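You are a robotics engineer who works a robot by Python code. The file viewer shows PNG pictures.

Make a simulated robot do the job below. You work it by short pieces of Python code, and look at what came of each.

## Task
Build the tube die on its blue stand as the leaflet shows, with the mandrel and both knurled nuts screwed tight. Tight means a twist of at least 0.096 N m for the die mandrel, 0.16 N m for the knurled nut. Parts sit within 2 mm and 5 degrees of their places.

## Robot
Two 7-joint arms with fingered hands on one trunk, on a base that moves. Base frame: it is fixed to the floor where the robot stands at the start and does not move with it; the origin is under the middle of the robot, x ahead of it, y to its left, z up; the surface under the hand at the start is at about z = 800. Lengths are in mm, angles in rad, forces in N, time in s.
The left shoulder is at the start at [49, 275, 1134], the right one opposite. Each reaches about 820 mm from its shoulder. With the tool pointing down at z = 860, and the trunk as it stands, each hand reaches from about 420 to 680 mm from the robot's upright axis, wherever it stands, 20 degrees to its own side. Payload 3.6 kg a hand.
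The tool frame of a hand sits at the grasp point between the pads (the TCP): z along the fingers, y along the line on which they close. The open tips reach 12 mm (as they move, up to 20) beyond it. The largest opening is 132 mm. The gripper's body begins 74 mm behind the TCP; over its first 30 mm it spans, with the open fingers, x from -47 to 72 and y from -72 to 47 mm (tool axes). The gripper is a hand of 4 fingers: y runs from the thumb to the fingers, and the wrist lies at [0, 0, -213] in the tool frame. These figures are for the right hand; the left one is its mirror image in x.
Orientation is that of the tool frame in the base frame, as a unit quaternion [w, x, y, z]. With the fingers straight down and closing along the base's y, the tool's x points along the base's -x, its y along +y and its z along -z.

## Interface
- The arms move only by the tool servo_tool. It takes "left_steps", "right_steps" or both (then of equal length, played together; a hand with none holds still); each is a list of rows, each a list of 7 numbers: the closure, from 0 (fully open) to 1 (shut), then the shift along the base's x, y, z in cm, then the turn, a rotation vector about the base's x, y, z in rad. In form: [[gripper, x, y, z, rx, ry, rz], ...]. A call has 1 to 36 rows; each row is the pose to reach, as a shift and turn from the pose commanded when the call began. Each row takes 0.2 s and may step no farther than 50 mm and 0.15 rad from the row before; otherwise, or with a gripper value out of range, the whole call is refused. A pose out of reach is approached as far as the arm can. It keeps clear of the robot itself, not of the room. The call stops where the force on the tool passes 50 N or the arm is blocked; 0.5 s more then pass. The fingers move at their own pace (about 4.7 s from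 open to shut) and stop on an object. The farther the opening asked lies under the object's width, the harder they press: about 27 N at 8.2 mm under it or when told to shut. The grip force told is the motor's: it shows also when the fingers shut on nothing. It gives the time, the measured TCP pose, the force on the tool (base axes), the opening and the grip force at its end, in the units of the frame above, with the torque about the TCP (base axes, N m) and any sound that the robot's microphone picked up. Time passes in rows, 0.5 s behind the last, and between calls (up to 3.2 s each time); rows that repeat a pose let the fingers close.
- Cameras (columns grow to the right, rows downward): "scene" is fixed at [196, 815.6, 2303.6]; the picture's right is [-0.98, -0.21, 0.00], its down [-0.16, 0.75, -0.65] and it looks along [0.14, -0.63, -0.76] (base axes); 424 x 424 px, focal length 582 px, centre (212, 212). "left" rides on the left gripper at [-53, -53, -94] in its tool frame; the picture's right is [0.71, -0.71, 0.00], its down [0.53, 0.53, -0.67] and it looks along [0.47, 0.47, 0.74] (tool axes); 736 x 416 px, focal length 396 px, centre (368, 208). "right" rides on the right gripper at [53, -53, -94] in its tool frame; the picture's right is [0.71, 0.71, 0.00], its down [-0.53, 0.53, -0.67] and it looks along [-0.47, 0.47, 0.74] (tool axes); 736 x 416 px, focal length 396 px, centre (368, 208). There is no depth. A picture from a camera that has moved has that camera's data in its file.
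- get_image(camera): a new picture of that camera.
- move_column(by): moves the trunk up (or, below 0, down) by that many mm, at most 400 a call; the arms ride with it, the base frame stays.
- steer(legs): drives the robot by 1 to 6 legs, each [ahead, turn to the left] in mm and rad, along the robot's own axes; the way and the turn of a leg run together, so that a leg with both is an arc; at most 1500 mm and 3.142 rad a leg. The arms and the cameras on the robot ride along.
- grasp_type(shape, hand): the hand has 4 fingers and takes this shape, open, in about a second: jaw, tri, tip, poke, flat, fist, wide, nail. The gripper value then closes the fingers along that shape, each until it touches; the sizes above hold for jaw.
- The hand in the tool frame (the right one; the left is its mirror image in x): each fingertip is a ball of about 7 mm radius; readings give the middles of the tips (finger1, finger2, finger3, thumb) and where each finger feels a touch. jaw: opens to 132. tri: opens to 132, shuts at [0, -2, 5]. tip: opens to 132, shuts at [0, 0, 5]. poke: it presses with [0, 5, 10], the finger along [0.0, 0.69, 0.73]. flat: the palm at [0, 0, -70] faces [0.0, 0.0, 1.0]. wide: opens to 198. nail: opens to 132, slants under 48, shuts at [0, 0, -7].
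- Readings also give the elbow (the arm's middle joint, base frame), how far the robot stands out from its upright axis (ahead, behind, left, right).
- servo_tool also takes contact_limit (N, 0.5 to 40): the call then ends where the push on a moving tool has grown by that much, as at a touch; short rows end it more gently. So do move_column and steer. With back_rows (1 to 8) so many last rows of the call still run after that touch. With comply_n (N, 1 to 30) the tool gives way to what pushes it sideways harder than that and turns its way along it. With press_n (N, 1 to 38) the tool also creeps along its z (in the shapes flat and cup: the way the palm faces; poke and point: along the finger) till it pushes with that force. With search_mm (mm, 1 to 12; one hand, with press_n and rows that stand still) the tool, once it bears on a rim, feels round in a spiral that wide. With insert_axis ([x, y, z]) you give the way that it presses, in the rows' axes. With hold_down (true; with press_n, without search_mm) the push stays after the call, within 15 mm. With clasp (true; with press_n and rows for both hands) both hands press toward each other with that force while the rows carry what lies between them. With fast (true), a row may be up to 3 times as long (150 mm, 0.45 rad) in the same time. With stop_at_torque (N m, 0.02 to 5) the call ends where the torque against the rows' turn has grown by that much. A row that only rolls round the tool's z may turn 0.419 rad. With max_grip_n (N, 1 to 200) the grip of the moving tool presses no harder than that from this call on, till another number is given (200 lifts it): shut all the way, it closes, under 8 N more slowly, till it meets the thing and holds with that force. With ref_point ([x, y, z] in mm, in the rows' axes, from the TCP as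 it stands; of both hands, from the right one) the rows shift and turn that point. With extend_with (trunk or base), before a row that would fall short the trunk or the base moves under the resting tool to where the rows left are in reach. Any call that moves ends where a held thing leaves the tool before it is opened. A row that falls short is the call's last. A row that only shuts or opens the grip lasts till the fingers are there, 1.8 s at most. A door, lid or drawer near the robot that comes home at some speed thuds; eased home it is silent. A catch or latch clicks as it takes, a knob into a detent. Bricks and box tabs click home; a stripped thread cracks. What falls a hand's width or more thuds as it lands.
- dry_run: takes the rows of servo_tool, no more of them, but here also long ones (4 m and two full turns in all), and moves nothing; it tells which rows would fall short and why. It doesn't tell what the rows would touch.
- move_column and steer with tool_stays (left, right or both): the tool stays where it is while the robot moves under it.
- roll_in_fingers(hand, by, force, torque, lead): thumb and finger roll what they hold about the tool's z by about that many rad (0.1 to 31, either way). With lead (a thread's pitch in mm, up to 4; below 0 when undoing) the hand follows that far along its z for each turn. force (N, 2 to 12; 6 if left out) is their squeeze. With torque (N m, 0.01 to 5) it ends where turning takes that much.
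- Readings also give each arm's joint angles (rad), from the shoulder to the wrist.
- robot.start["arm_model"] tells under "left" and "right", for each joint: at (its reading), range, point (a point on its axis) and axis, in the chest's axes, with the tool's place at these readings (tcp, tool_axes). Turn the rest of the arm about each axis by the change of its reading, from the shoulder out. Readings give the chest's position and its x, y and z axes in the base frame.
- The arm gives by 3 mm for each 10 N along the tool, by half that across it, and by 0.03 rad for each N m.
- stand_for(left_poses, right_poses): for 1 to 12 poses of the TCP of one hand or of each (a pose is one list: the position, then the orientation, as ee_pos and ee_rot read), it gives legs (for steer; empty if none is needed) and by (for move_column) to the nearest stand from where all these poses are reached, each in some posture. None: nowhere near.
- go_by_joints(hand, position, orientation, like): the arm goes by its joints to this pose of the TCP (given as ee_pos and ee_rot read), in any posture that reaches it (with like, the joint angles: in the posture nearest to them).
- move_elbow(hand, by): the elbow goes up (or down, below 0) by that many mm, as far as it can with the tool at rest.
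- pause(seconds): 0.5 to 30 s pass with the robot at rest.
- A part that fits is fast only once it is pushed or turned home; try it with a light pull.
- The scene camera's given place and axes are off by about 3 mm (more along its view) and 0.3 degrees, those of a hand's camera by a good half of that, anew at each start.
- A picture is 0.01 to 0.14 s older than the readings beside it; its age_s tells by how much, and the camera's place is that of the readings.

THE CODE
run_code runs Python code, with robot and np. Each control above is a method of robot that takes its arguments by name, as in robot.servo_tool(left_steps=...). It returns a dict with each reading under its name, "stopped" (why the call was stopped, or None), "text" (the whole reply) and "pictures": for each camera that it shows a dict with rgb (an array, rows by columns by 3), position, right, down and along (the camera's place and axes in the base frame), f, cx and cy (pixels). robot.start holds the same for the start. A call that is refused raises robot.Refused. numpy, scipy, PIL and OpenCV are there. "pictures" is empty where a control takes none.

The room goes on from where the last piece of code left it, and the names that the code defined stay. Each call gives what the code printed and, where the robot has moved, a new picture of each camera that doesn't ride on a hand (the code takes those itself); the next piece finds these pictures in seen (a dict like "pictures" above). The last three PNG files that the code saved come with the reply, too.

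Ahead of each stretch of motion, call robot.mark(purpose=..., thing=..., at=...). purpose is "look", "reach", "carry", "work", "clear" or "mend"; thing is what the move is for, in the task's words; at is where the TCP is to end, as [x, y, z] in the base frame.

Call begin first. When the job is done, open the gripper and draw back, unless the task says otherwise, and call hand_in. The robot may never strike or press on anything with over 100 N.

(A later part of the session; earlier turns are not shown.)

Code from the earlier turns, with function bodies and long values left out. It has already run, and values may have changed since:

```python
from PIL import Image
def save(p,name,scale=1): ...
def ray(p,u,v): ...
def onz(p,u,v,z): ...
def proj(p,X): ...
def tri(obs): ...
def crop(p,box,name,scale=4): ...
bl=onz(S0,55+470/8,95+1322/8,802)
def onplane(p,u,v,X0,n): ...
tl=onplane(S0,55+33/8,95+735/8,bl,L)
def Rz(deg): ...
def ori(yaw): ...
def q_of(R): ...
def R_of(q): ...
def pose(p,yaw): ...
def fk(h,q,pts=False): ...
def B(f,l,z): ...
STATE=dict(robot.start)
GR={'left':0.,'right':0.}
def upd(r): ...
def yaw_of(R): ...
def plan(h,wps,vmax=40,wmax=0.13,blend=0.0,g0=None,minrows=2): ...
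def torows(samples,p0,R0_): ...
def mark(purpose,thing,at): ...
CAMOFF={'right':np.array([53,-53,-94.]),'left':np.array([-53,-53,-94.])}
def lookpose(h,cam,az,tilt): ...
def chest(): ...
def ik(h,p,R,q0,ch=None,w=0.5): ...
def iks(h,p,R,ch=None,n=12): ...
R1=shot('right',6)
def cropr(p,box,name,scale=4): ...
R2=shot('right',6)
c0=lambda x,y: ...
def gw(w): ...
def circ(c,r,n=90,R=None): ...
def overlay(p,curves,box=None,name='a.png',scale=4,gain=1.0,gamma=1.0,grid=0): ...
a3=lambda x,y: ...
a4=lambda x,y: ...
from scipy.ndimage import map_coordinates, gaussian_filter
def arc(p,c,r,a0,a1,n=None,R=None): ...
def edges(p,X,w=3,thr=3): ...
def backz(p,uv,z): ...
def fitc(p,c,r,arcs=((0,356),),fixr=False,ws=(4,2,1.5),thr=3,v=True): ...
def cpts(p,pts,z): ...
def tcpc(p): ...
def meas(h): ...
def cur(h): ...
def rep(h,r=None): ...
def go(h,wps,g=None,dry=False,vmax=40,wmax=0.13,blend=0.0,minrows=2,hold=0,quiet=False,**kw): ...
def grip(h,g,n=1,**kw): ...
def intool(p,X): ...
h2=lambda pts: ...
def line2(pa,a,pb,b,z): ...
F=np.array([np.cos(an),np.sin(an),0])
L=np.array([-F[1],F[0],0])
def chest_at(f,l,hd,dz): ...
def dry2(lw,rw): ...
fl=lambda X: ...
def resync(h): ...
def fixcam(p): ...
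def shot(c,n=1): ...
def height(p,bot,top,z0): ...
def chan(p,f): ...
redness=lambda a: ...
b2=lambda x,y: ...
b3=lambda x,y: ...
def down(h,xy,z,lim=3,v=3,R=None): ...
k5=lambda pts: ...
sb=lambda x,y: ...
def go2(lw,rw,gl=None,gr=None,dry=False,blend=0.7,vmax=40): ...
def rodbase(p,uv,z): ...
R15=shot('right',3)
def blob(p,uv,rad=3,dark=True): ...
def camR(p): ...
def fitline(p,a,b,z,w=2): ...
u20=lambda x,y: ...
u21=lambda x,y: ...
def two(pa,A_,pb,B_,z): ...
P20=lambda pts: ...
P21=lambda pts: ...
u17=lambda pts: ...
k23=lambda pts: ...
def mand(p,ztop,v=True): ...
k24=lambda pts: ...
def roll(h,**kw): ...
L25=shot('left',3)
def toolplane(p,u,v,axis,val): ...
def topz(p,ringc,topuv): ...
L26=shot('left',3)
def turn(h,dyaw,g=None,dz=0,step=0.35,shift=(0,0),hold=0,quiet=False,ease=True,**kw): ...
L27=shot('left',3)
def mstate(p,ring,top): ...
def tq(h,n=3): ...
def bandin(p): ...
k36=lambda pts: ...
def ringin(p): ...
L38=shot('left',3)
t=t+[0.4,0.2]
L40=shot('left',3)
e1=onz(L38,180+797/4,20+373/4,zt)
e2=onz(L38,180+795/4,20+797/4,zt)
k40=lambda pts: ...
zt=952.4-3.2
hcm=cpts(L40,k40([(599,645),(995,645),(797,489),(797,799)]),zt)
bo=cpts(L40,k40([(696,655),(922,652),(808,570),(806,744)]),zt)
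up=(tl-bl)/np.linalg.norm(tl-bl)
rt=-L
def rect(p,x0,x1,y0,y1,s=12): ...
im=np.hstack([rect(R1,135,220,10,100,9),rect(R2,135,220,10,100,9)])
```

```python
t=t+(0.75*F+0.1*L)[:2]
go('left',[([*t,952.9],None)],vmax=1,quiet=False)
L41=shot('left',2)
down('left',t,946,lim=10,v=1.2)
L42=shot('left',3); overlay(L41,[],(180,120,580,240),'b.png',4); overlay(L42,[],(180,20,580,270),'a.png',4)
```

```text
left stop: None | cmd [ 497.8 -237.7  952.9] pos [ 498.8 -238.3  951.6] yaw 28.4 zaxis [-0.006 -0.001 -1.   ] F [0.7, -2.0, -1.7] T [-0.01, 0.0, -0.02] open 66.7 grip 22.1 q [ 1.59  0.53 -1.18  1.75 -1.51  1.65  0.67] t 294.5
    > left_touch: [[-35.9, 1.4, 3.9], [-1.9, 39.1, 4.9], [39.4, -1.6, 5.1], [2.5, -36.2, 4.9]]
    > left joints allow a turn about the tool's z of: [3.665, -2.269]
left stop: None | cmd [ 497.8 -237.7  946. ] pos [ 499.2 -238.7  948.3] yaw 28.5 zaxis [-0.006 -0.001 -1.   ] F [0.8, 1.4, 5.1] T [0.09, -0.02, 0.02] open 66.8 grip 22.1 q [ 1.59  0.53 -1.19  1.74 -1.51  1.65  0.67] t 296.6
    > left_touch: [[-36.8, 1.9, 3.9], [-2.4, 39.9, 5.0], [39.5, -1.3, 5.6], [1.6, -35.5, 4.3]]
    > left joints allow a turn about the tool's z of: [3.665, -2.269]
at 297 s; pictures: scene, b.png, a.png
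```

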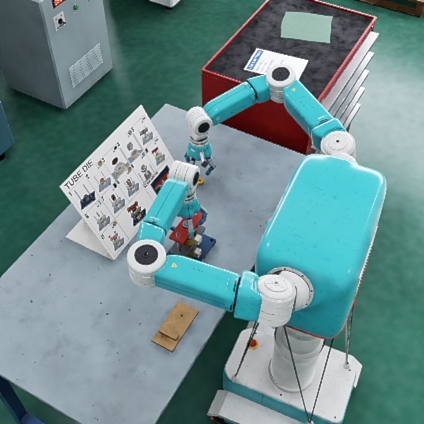

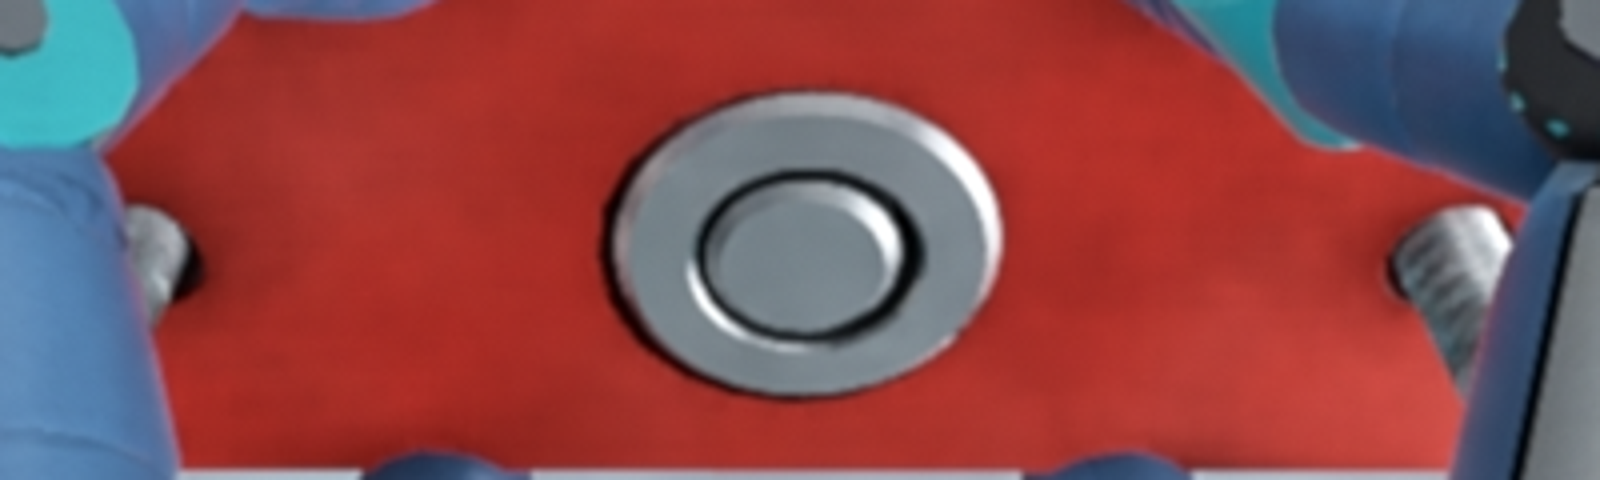

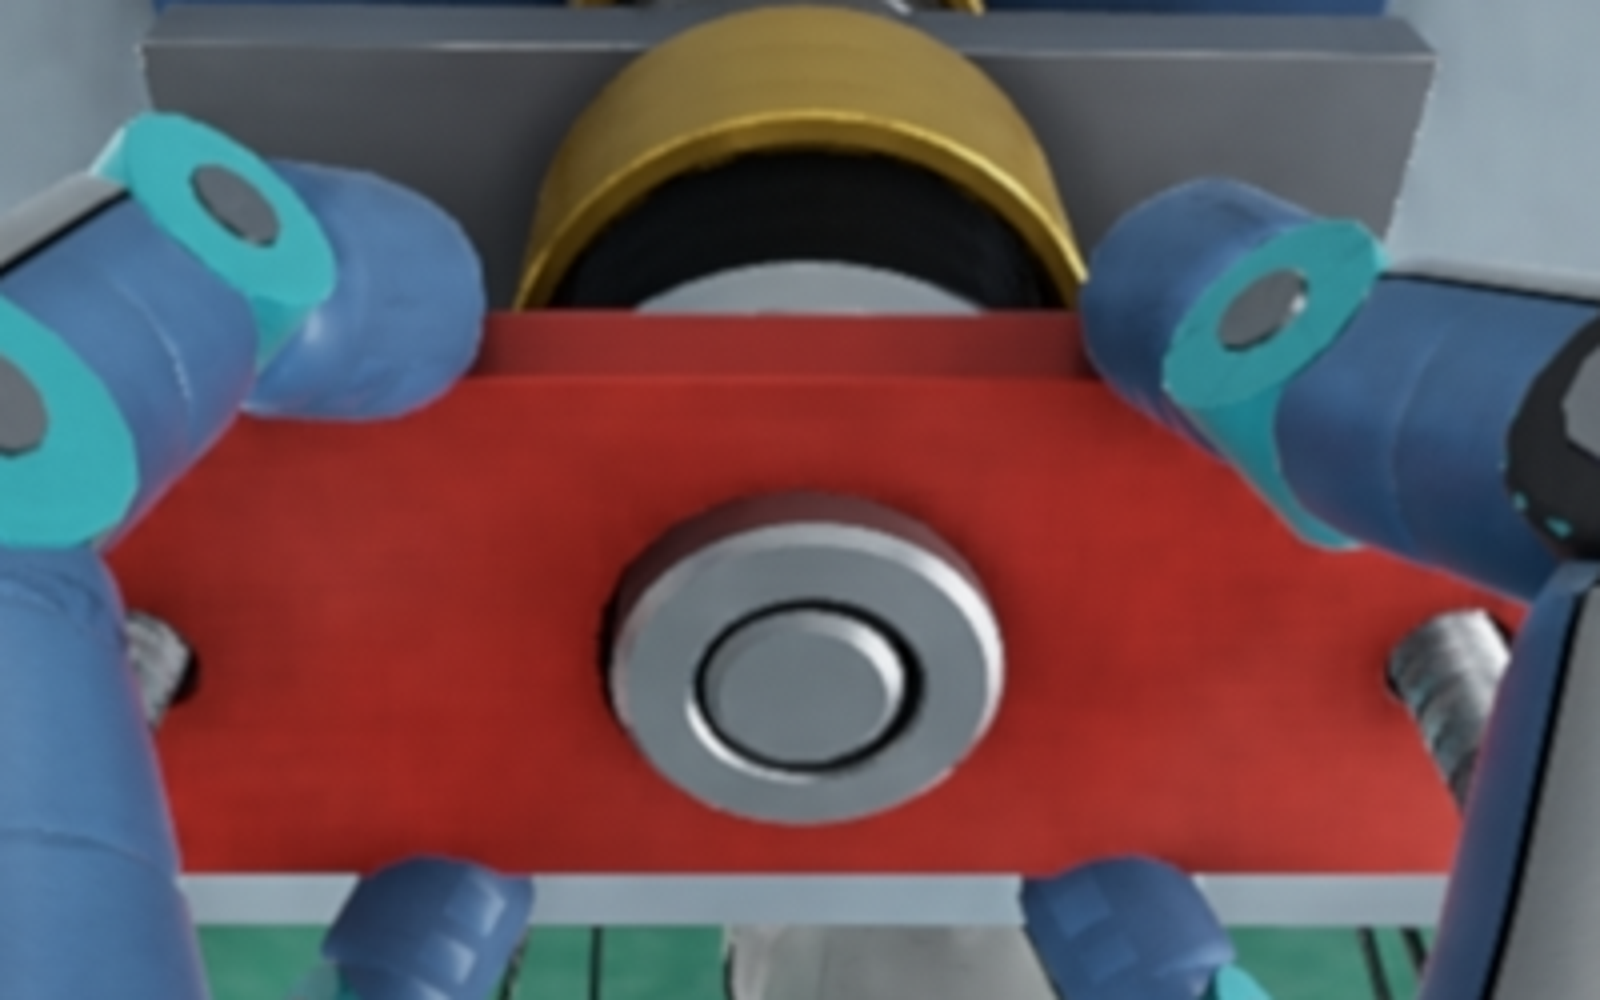

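```python
mark('clear','clamp plate',[*t,1005])
go('left',[([*t,948.6],None)],g=gw(86),hold=2,quiet=True)
go('left',[([*t,1005],None)],vmax=25)
L43=shot('left',3)
n1=np.array([630.5,-165.8])
mark('reach','knurled nut',[*n1,815])
wps=[([540,-205,1010],ori(55)),([*n1,960],ori(115)),([*n1,872],ori(140))]
if go('left',wps,dry=True,blend=0.7)['text'].startswith('every'): go('left',wps,g=gw(50),blend=0.7)
L44=shot('left',3); save(L43,'a.png',2); save(L44,'b.png',2)
R44=shot('right',3)
for z in [812,814]:
    c,rr=cpts(R44,h2([(664,187),(812,187),(738,254),(738,119)]),z); no=fitc(R44,c,rr,[(-100,100)],ws=(2,1)); nh=fitc(R44,onz(R44,738/2,190/2,z),4.3,ws=(2,1))
print(tri([(R44,*proj(R44,nh[0])),(L27,975/2,641/2)]))
```

```text
left stop: None | cmd [ 497.8 -237.7 1005. ] pos [ 499.8 -238.5 1005.2] yaw 28.5 zaxis [-0.006 -0.001 -1.   ] F [0.5, -0.9, 0.6] T [0.01, -0.02, 0.0] open 86.4 grip 0.0 q [ 1.68  0.55 -1.12  1.71 -1.42  1.72  0.66] t 299.2
    > left joints allow a turn about the tool's z of: [3.665, -3.316]
17 every row is in reach
left stop: None | cmd [ 630.5 -165.8  872. ] pos [ 630.6 -165.5  870.4] yaw 140.0 zaxis [ 0.004 -0.001 -1.   ] F [-0.2, 0.0, 0.4] T [0.0, 0.01, -0.01] open 49.9 grip 0.0 q [ 1.46  0.66 -1.3   1.45 -1.6   1.49  2.15] t 303.0
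    > left joints allow a turn about the tool's z of: [5.061, -0.873]
  circle [ 532.553 -547.135  812.   ] r 14.89 n 48 mad 0.08
  circle [ 532.672 -547.276  812.   ] r 4.13 n 89 mad 0.04
  circle [ 532.137 -546.245  814.   ] r 14.70 n 48 mad 0.08
  circle [ 532.25  -546.386  814.   ] r 4.08 n 89 mad 0.04
(array([ 531.321, -546.446,  813.347]), [np.float64(1.0465341202976914), np.float64(1.046534120297717)])
at 303 s; pictures: scene, a.png, b.png
```

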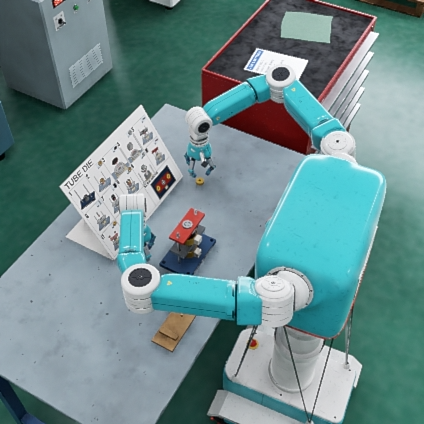

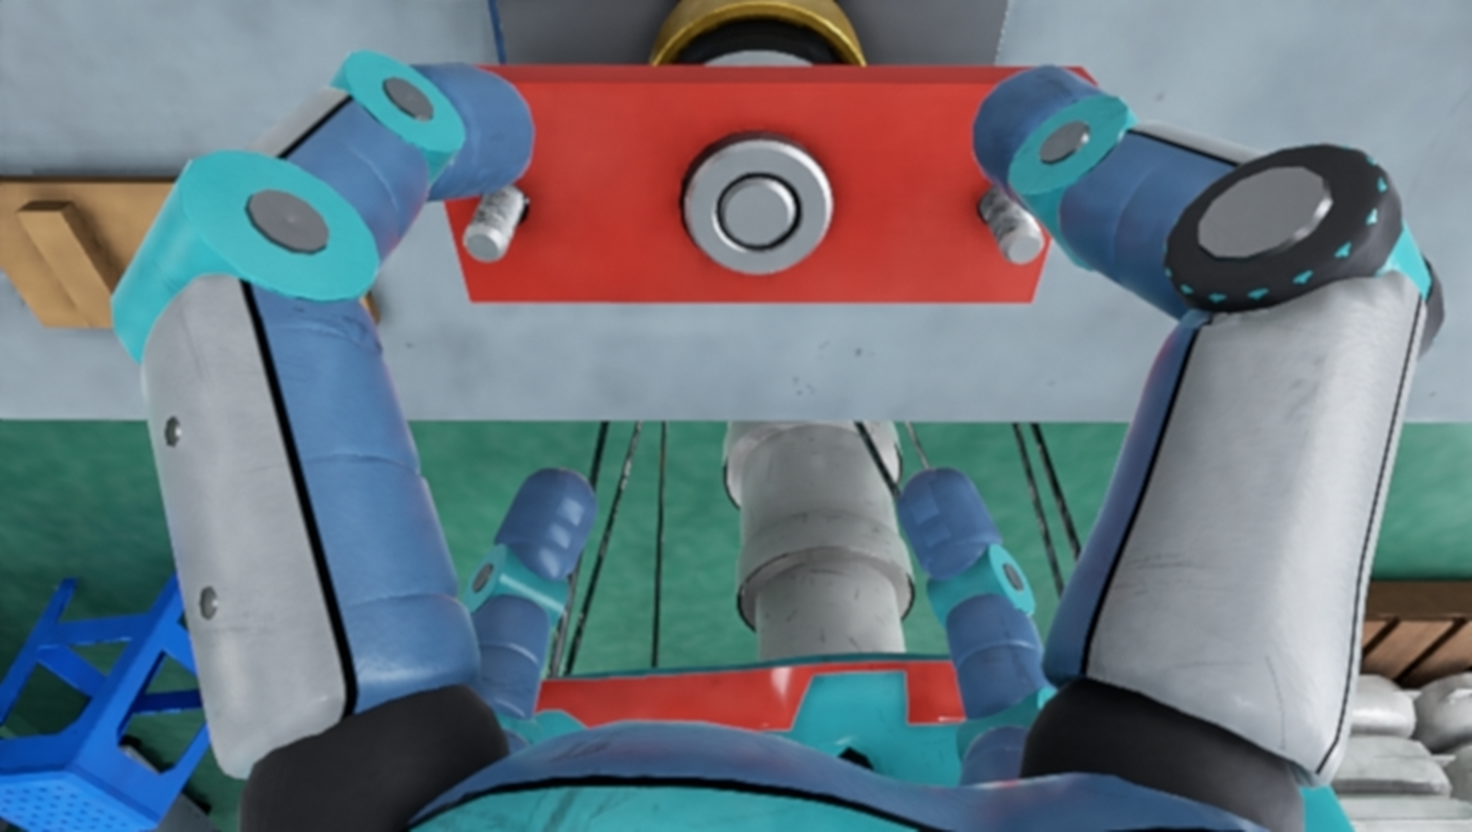

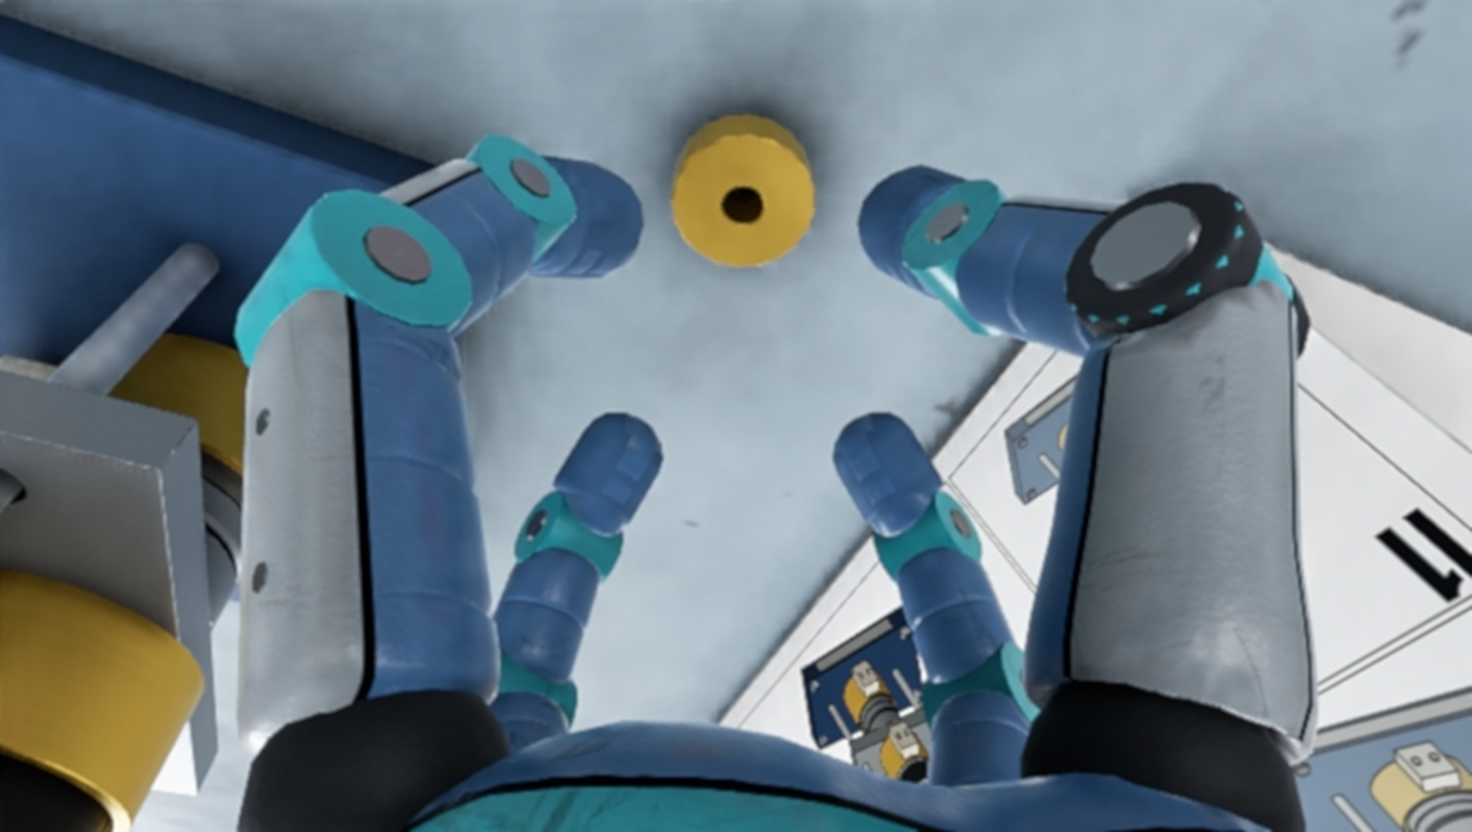

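```python
c,rr=cpts(L44,h2([(671,202),(816,202),(743,268),(743,134)]),815); no=fitc(L44,c,rr,[(-100,100)],ws=(2,1)); nh=fitc(L44,onz(L44,742/2,205/2,815.5),4.1,ws=(2,1))
t=nh[0][:2]; assert np.linalg.norm(t-n1)<5
go('left',[([*t,840],None),([*t,816],None)],g=gw(44),vmax=20,hold=1)
L45=shot('left',3)
nh2=fitc(L45,nh[0],4.1,ws=(6,3,1)); X,e=tri([(L44,*proj(L44,nh[0])),(L45,*proj(L45,nh2[0]))]); print(X,e)
overlay(L45,[circ(*nh2)],(260,50,490,260),'a.png',4)
```

```text
circle [ 629.849 -165.979  815.   ] r 14.64 n 47 mad 0.10
  circle [ 629.82  -166.069  815.5  ] r 4.08 n 89 mad 0.09
left stop: None | cmd [ 629.8 -166.1  816. ] pos [ 630.  -166.5  814.3] yaw 139.9 zaxis [ 0.004 -0.001 -1.   ] F [1.1, 0.4, -0.5] T [-0.02, 0.01, 0.01] open 44.5 grip 0.1 q [ 1.38  0.61 -1.35  1.4  -1.68  1.41  2.14] t 304.5
    > left joints allow a turn about the tool's z of: [5.061, -0.873]
  circle [ 629.795 -165.975  815.5  ] r 4.19 n 86 mad 0.09
[ 629.837 -166.245  815.157] [np.float64(0.011248504464749272), np.float64(0.011248504464642685)]
at 305 s; pictures: scene, a.png
```

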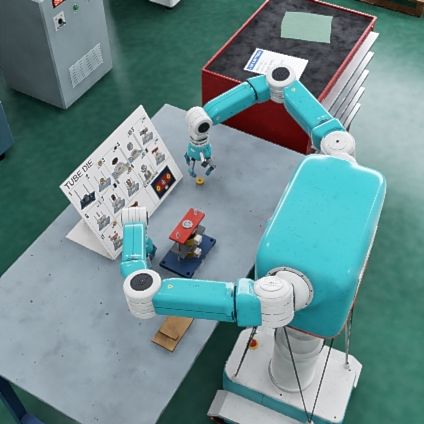

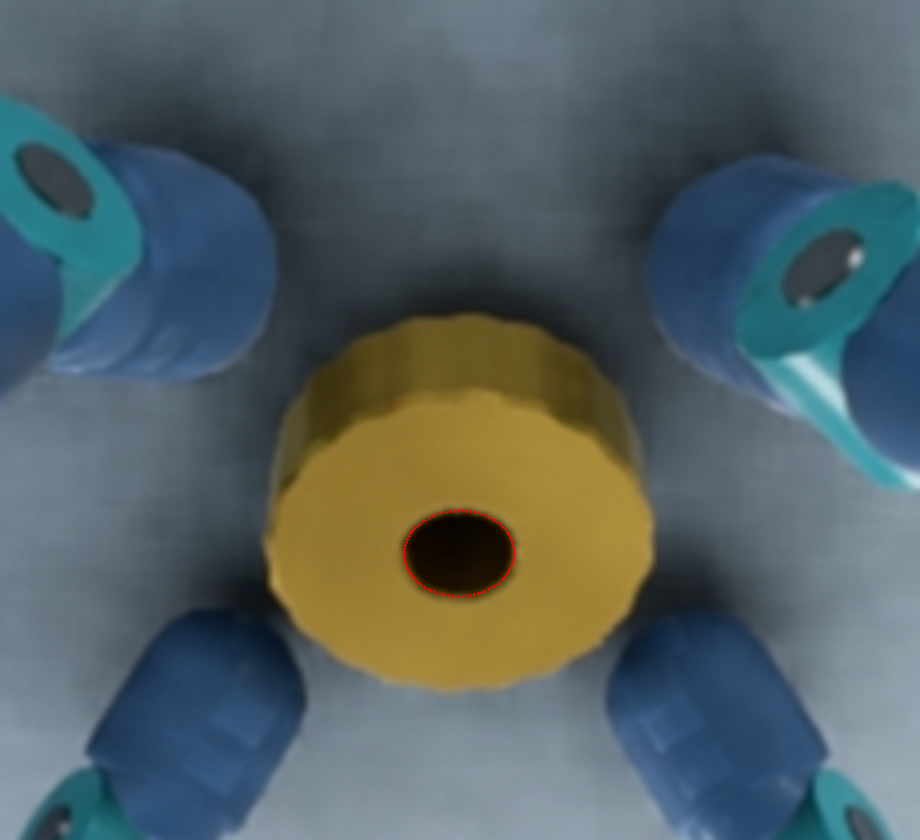

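```python
grip('left',1,3,max_grip_n=16)
L46=shot('left',2)
RL=np.array([513.3,-189.6])
mark('carry','knurled nut',[*RL,968])
if 22<STATE['left_opening']<31:
    wps=[([*t,990],None),([*RL,1025],ori(160)),([*RL,1015],None)]
    if go('left',wps,dry=True,blend=0.7,vmax=35)['text'].startswith('every'): go('left',wps,blend=0.7,vmax=35)
L47=shot('left',3); overlay(L46,[],(260,50,490,260),'b.png',3); overlay(L47,[],(260,20,490,260),'a.png',5)
```

```text
left stop: None | cmd [ 629.8 -166.1  816. ] pos [ 630.2 -166.4  814.5] yaw 139.9 zaxis [ 0.004 -0.001 -1.   ] F [0.4, 0.0, -0.8] T [-0.01, -0.04, -0.02] open 24.9 grip 11.1 q [ 1.38  0.61 -1.35  1.4  -1.68  1.41  2.14] t 306.5
    > left_mean force: [-0.07, -0.33, -0.07]
    > left_touch: [[-13.9, 0.1, 5.2], [-0.4, 14.1, 5.8], [14.0, 0.0, 4.9], [-0.6, -14.3, 4.5]]
    > right_mean force: [0.02, 0.05, 0.29]
    > left joints allow a turn about the tool's z of: [5.061, -0.873]
    tips [[-17.8, 0.2, 4.7], [0.1, 17.9, 5.4], [17.9, 0.1, 5.7], [0.5, -18.2, 5.1]]
11 every row is in reach
left stop: None | cmd [ 513.3 -189.6 1015. ] pos [ 514.3 -190.8 1016.1] yaw 160.0 zaxis [ 0.012 -0.002 -1.   ] F [-0.9, -0.7, -0.9] T [0.03, 0.0, 0.01] open 24.6 grip 16.0 q [ 1.7   0.72 -1.17  1.81 -1.35  1.67  2.9 ] t 309.0
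    > left_touch: [[-13.9, 0.1, 4.9], [0.3, 13.9, 4.7], [13.8, 0.1, 4.4], [-1.0, -14.3, 5.0]]
    > left joints allow a turn about the tool's z of: [5.934, -0.175]
at 309 s; pictures: scene, b.png, a.png
```

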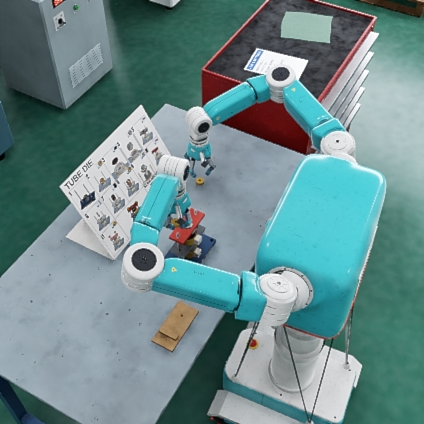

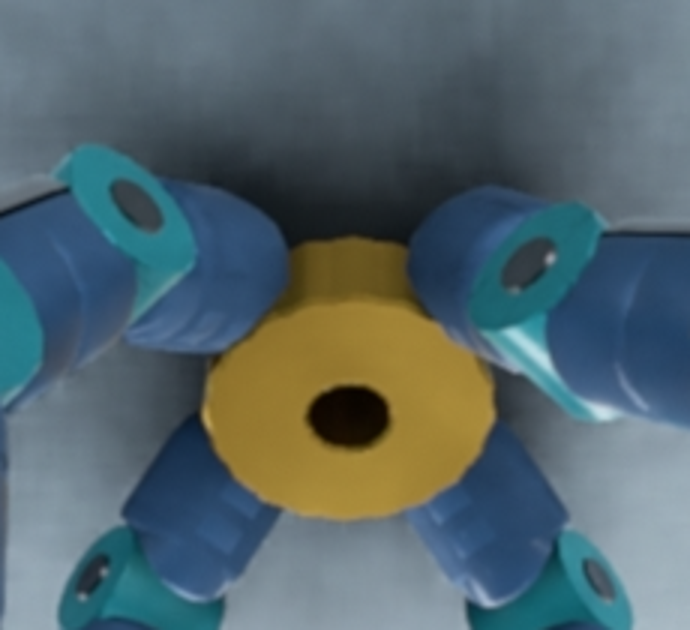

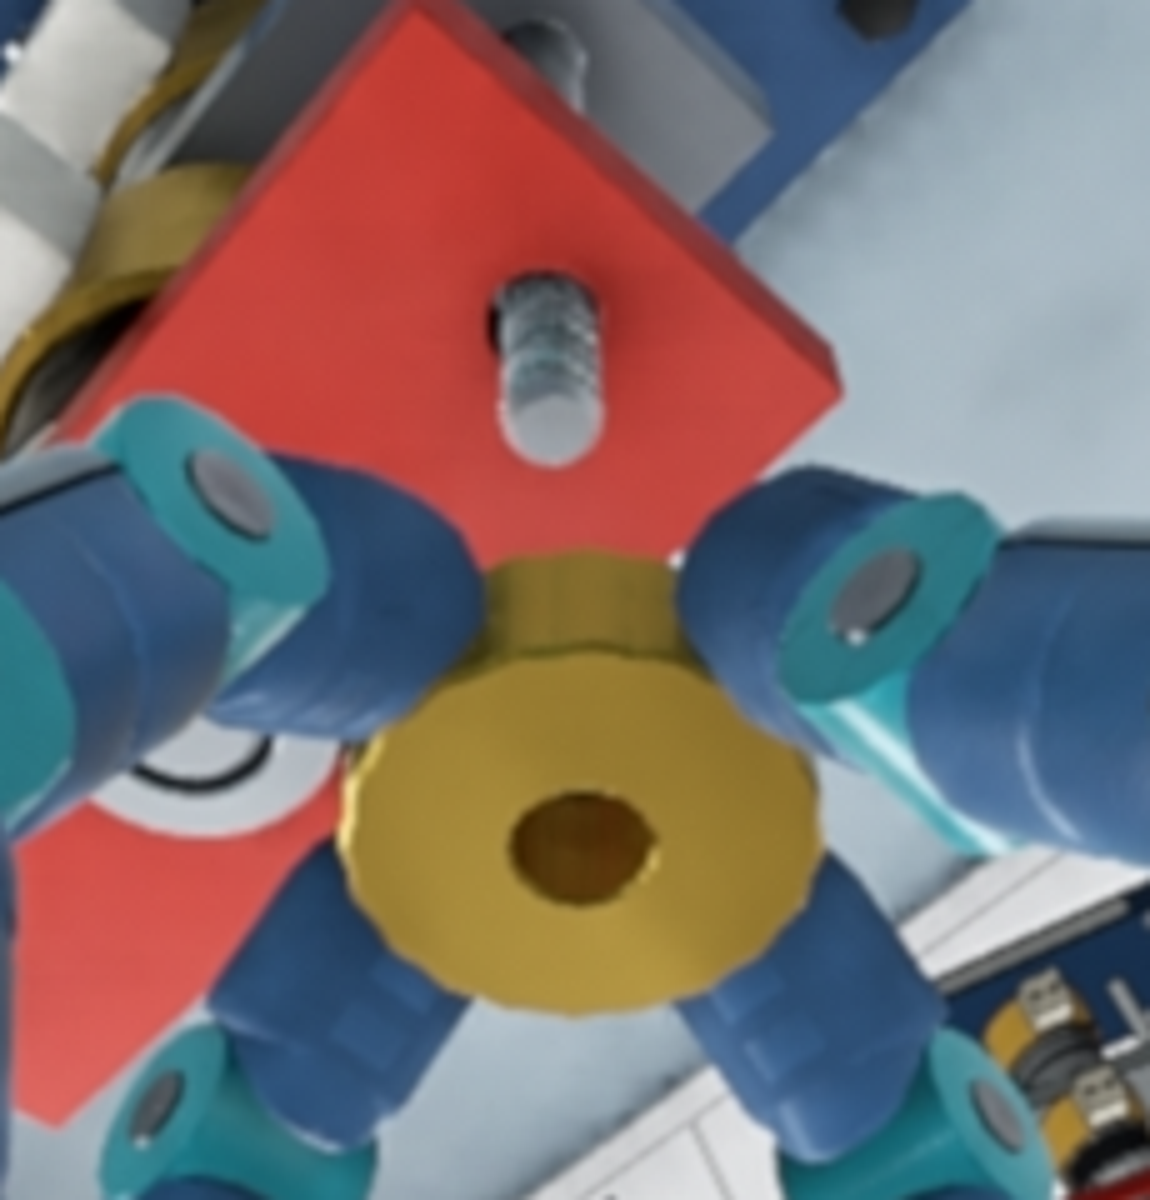

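```python
k47=lambda x,y:(260+x/5,20+y/5)
print(L47['pos0']-L47['R'].apply(CAMOFF['left'])-L47['cmd'],camR(L47).apply([0,0,1]))
print('L43 rod top',height(L43,(508/2,206/2),(484/2,248/2),946.3),np.linalg.norm(onz(L43,484/2,248/2,964.5)-onz(L43,1021/2,249/2,964.5)),np.linalg.norm(onz(L43,471/2,302/2,946.3)-onz(L43,1034/2,303/2,946.3)))
for z in [945,947]:
    a,b,c=[onz(L47,*k47(*x),z) for x in [(418,8),(845,395),(57,1130)]]; print(z,np.linalg.norm(a-b),np.linalg.norm(b-c))
for z in [963,964.5]: print(onz(L47,*k47(552,431),z))
print(onz(L47,*k47(549,320),946))
nh=fitc(L47,onz(L47,*k47(583,849),1014.3),4.2,ws=(2,1)); no=cpts(L47,[k47(*x) for x in [(339,825),(824,830),(580,1018),(585,647)]],1013.8); print(no)
```

```text
[-0.358 -1.346  1.222] [ 0.009  0.    -1.   ]
L43 rod top (np.float64(964.0), np.float64(2.5777695028797427)) 102.47889514932993 128.80487158213018
945 49.00314087007947 128.38759622067835
947 48.400790992660454 126.80944732098465
[ 512.224 -189.173  963.   ]
[ 511.869 -188.466  964.5  ]
[ 511.56  -187.865  946.   ]
  circle [ 513.735 -189.604 1014.3  ] r 4.46 n 78 mad 0.04
(array([ 513.78 , -189.776, 1013.8  ]), np.float64(14.747061170640274))
at 309 s; pictures: none, as the robot has not moved
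```

```python
t=RL+[-1.7,0.75]
go('left',[([*t,1000],None),([*t,984],None)],vmax=10,quiet=True)
L48=shot('left',2)
down('left',t,959,lim=2.5,v=1.5)
L49=shot('left',3); overlay(L48,[],(260,20,490,260),'b.png',3); overlay(L49,[],(260,20,490,260),'a.png',5)
```

```text
left stop: stopped in row 14 (left hand): the force on the tool changed by as much as was asked; the commanded pose now lies on the row's line, as far along as the tool got | cmd [ 511.6 -188.8  968.8] pos [ 513.6 -189.2  967.4] yaw 160.0 zaxis [ 0.009 -0.004 -1.   ] F [-0.9, 1.7, 1.0] T [-0.01, -0.01, -0.01] open 25.5 grip 15.6 q [ 1.63  0.71 -1.22  1.86 -1.44  1.61  2.92] t 313.9
    > left_touch: [[-13.4, 0.5, 5.0], [0.4, 14.3, 4.2], [14.1, -0.2, 4.6], [0.2, -14.1, 4.2]]
    > left joints allow a turn about the tool's z of: [5.934, 0.0]
    > stopped in row 14 (left hand): the force on the tool changed by as much as was asked; the commanded pose now lies on the row's line, as far along as the tool got
at 314 s; pictures: scene, b.png, a.png
```

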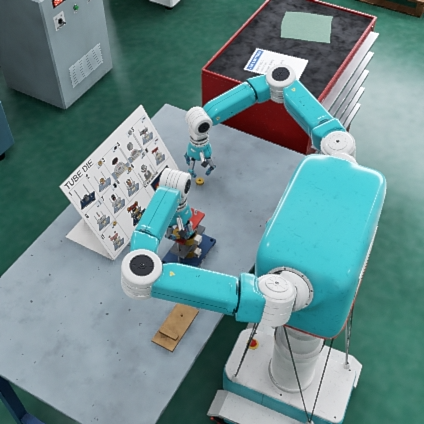

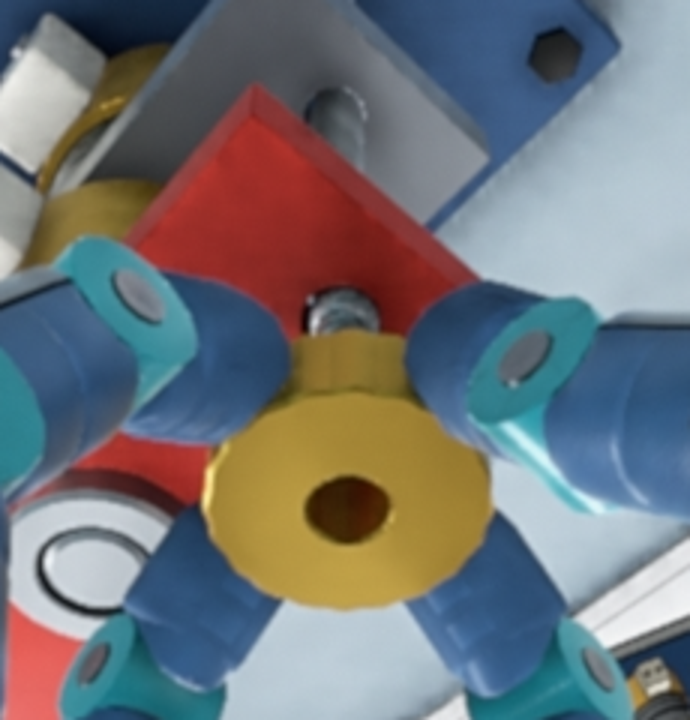

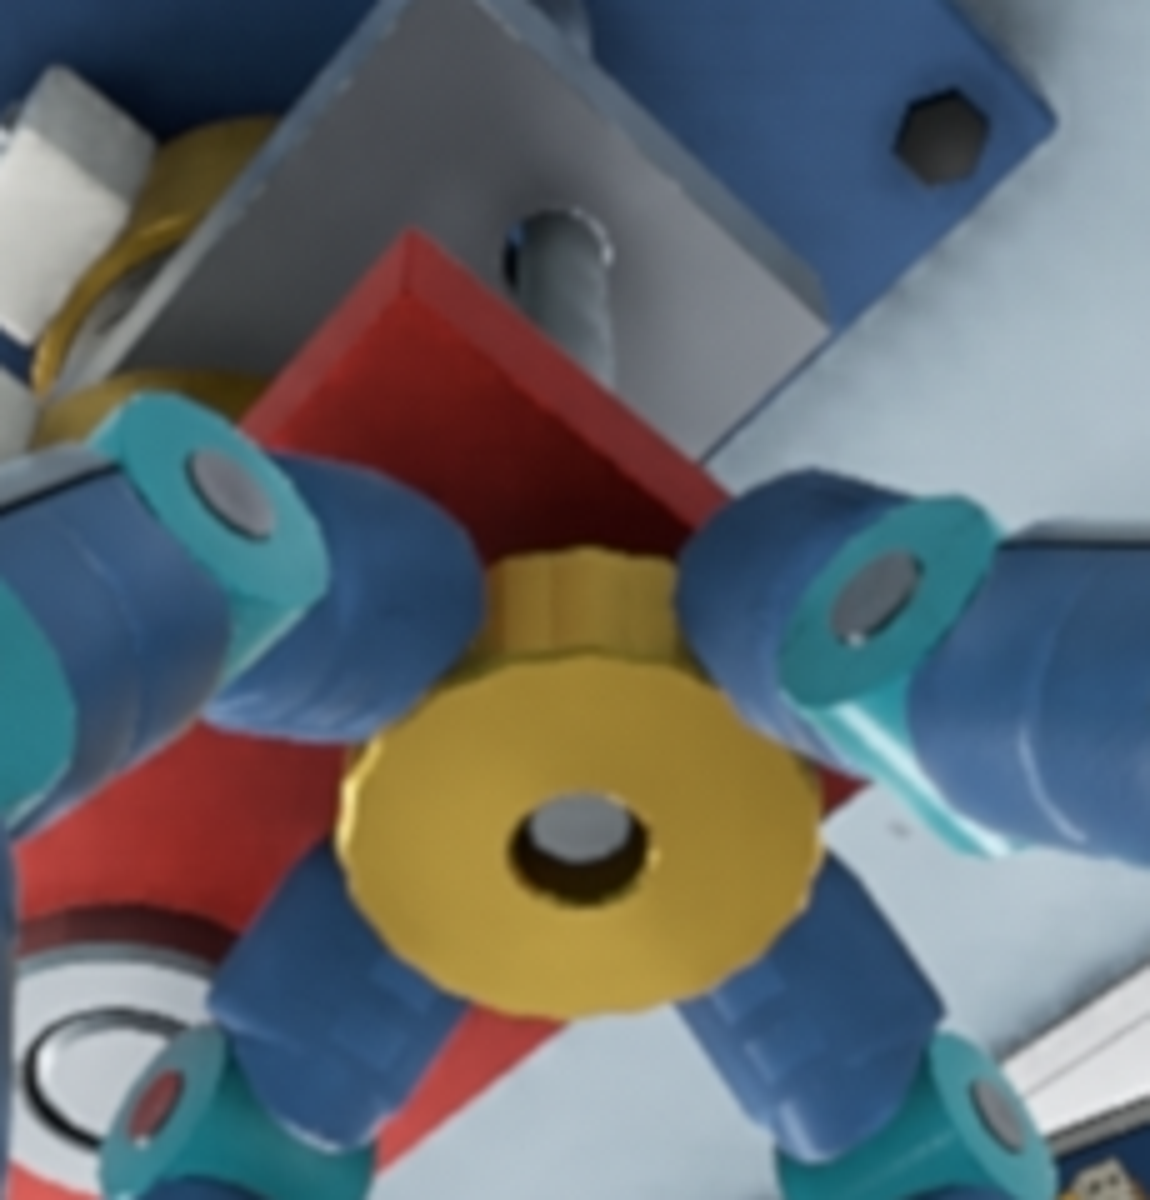

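```python
mark('work','knurled nut',[*t,962])
r=turn('left',-330,dz=-1.3,shift=(-0.2,0.3),step=0.22,stop_at_torque=0.09,max_grip_n=7)
L50=shot('left',2); overlay(L50,[],(260,20,490,260),'a.png',5)
```

```text
left stop: None | cmd [ 511.4 -188.5  967.5] pos [ 512.  -189.   965.6] yaw -169.8 zaxis [ 0.004  0.    -1.   ] F [0.8, -1.9, 1.0] T [-0.02, 0.01, 0.03] open 24.6 grip 6.7 q [ 1.5   0.65 -1.06  1.85 -1.52  1.75 -2.83] t 320.0
    > left_touch: [[-14.1, -0.5, 5.4], [0.1, 13.9, 4.8], [14.4, 0.0, 4.7], [-0.3, -14.5, 5.2]]
    > left joints allow a turn about the tool's z of: [0.175, -5.76]
at 320 s; pictures: scene, a.png
```

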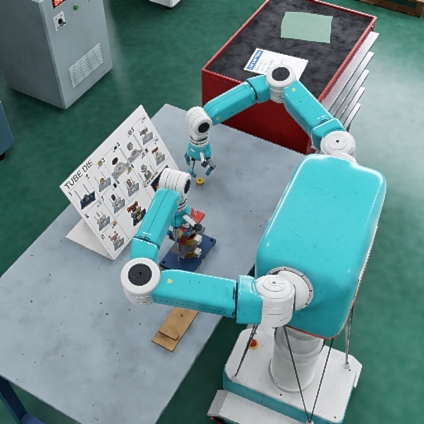

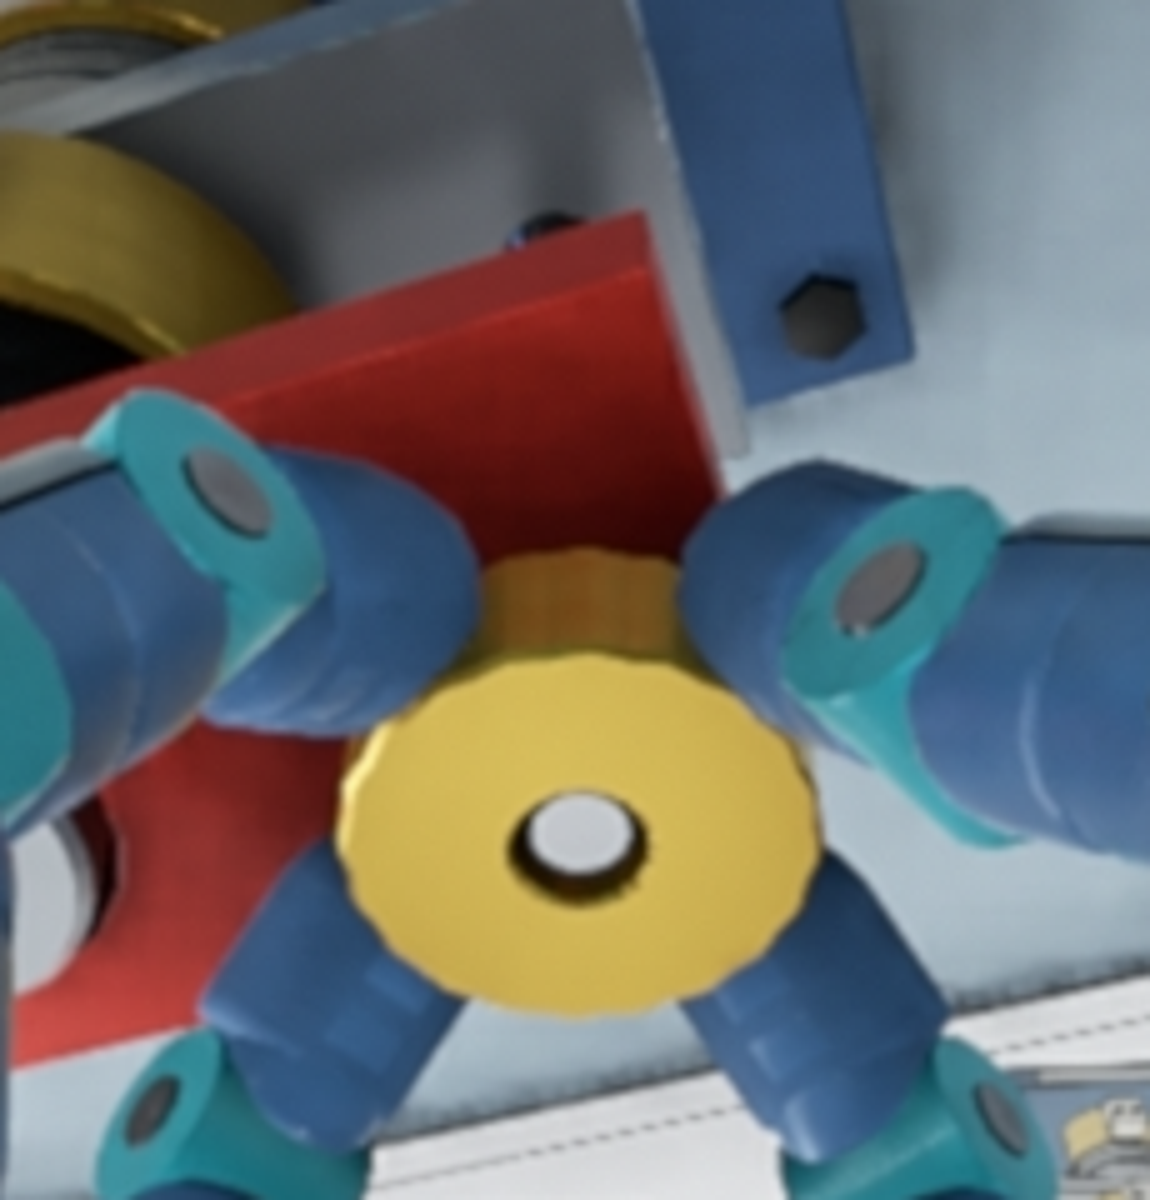

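```python
def gq(h,g,n=1,**kw):
    r=upd(robot.servo_tool(**{h+'_steps':[[g,0,0,0,0,0,0]]*n},**kw)); GR[h]=g; return r
def stroke(h,back=328):
    gq(h,gw(36))
    r=turn(h,back,step=0.41,quiet=True)
    if r['stopped']: rep(h,r); return r
    gq(h,1,1,max_grip_n=8)
    if STATE[h+'_grasp_force']<5: gq(h,1,1)
    return turn(h,-back,dz=-1.25*back/360,step=0.22,stop_at_torque=0.09)
pics=[]
for i in range(5):
    r=stroke('left'); pics.append(shot('left',1))
    if r['stopped'] or np.linalg.norm(STATE['left_ft_force'])>7: break
Image.fromarray(np.hstack([p['rgb'][60:260,280:470] for p in pics]).astype(np.uint8)).resize((190*len(pics)*2,400),Image.BICUBIC).save('b.png')
save(pics[-1],'a.png',2)
```

```text
left stop: None | cmd [ 511.4 -188.5  966.4] pos [ 512.5 -189.2  964.6] yaw -170.2 zaxis [ 0.002  0.    -1.   ] F [1.7, 0.0, -0.1] T [0.03, 0.0, 0.02] open 25.4 grip 7.8 q [ 1.5   0.65 -1.06  1.85 -1.53  1.75 -2.84] t 331.8
    > left_touch: [[-13.6, 1.1, 5.1], [0.8, 15.2, 5.1], [14.7, -0.9, 4.9], [-0.8, -13.7, 5.4]]
    > left joints allow a turn about the tool's z of: [0.175, -5.76]
left stop: None | cmd [ 511.4 -188.5  965.2] pos [ 513.3 -188.4  963.1] yaw -170.0 zaxis [-0.001  0.006 -1.   ] F [-0.4, 0.9, 0.2] T [0.02, 0.01, 0.04] open 25.6 grip 5.4 q [ 1.5   0.65 -1.07  1.85 -1.53  1.75 -2.84] t 343.5
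    > left_touch: [[-14.1, -1.0, 4.6], [-0.4, 14.8, 5.9], [16.0, 0.9, 5.7], [0.9, -14.2, 5.3]]
    > left joints allow a turn about the tool's z of: [0.175, -5.76]
left stop: None | cmd [ 511.4 -188.5  964.1] pos [ 512.1 -189.4  962. ] yaw -170.2 zaxis [ 0.002 -0.002 -1.   ] F [0.1, -1.1, 1.2] T [-0.01, 0.01, 0.02] open 22.9 grip 7.9 q [ 1.5   0.65 -1.08  1.86 -1.53  1.74 -2.84] t 355.1
    > left_touch: [[-12.9, -0.1, 5.2], [0.0, 14.0, 4.7], [15.6, -0.7, 4.7], [-0.1, -13.5, 4.7]]
    > left joints allow a turn about the tool's z of: [0.175, -5.76]
turned -117.4
left stop: stopped in row 12 (left hand): the torque grew by the amount asked; the commanded pose is now the measured one | cmd [ 511.4 -188.5  963.7] pos [ 512.7 -189.8  962.2] yaw 40.7 zaxis [-0.007 -0.005 -1.   ] F [0.9, 1.2, 0.2] T [-0.02, 0.04, -0.21] open 25.9 grip 8.2 q [ 1.54  0.68 -1.13  1.85 -1.49  1.68  0.83] t 364.1
    > left_touch: [[-14.5, 0.8, 5.9], [1.3, 13.9, 4.0], [14.0, -0.8, 4.9], [-1.0, -13.5, 4.1]]
    > left joints allow a turn about the tool's z of: [3.84, -2.094]
    > stopped in row 12 (left hand): the torque grew by the amount asked; the commanded pose is now the measured one
at 364 s; pictures: scene, b.png, a.png
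```

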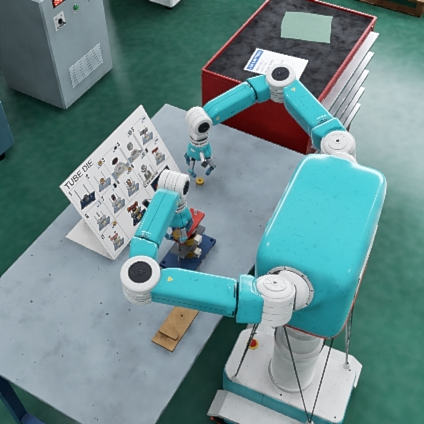

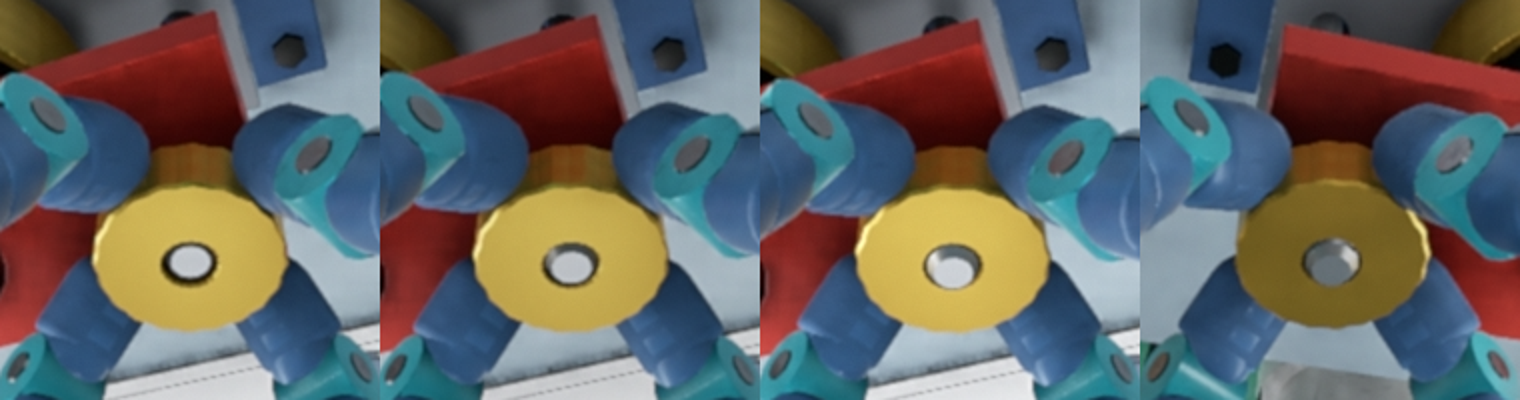

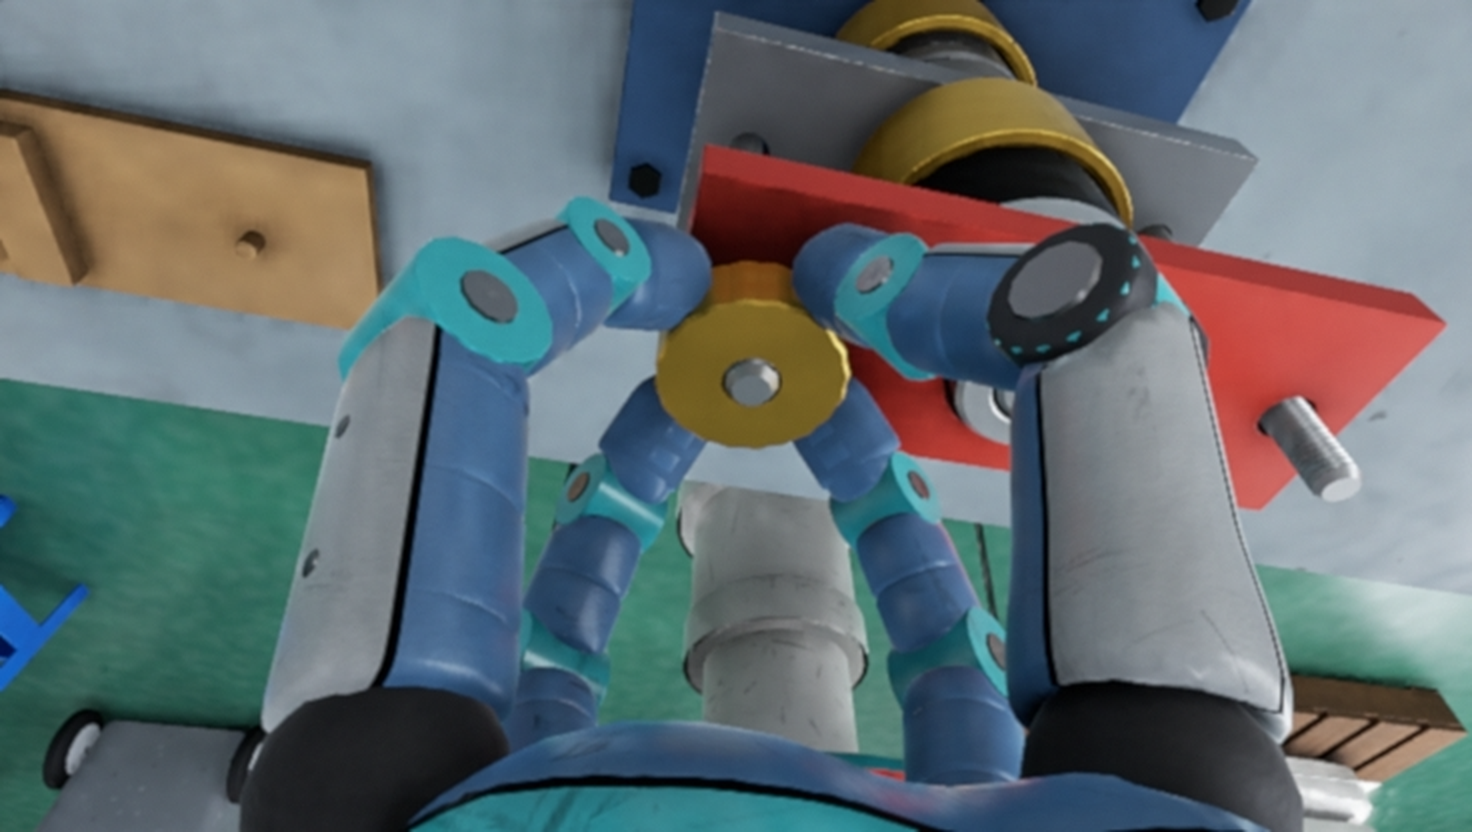

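```python
r=turn('left',-3,step=0.02,ease=False,max_grip_n=18)
for i in range(8):
    t0=STATE['left_wrist_torque'][2]
    if t0>0.21: break
    r=turn('left',-15 if t0<0.15 else -8,step=0.02,ease=False,stop_at_torque=float(max(0.06,0.27-t0)))
tq('left',2)
L51=shot('left',2); save(L51,'a.png',2)
```

```text
left stop: None | cmd [ 511.4 -188.5  963.7] pos [ 512.8 -189.8  961.8] yaw 37.9 zaxis [-0.009 -0.003 -1.   ] F [-0.2, 2.1, 1.1] T [-0.03, -0.02, -0.05] open 25.9 grip 18.5 q [ 1.54  0.68 -1.13  1.85 -1.49  1.68  0.78] t 364.9
    > left_touch: [[-13.7, 0.2, 5.2], [0.4, 14.1, 4.3], [14.0, 0.3, 5.6], [0.4, -14.1, 3.9]]
    > left joints allow a turn about the tool's z of: [3.665, -2.269]
left stop: None | cmd [ 511.4 -188.5  963.7] pos [ 512.9 -189.7  961.7] yaw 23.5 zaxis [-0.008 -0.002 -1.   ] F [0.5, -1.7, 0.1] T [-0.01, -0.06, 0.32] open 25.9 grip 17.5 q [ 1.53  0.68 -1.13  1.85 -1.5   1.69  0.53] t 369.4
    > left_touch: [[-13.4, -0.3, 5.2], [-0.6, 13.8, 4.7], [14.4, 0.4, 4.6], [0.2, -13.8, 4.1]]
    > left joints allow a turn about the tool's z of: [3.491, -2.443]
   Tz [0.32, 0.3, 0.28] mean 0.300 yaw 23.7
at 370 s; pictures: scene, a.png
```

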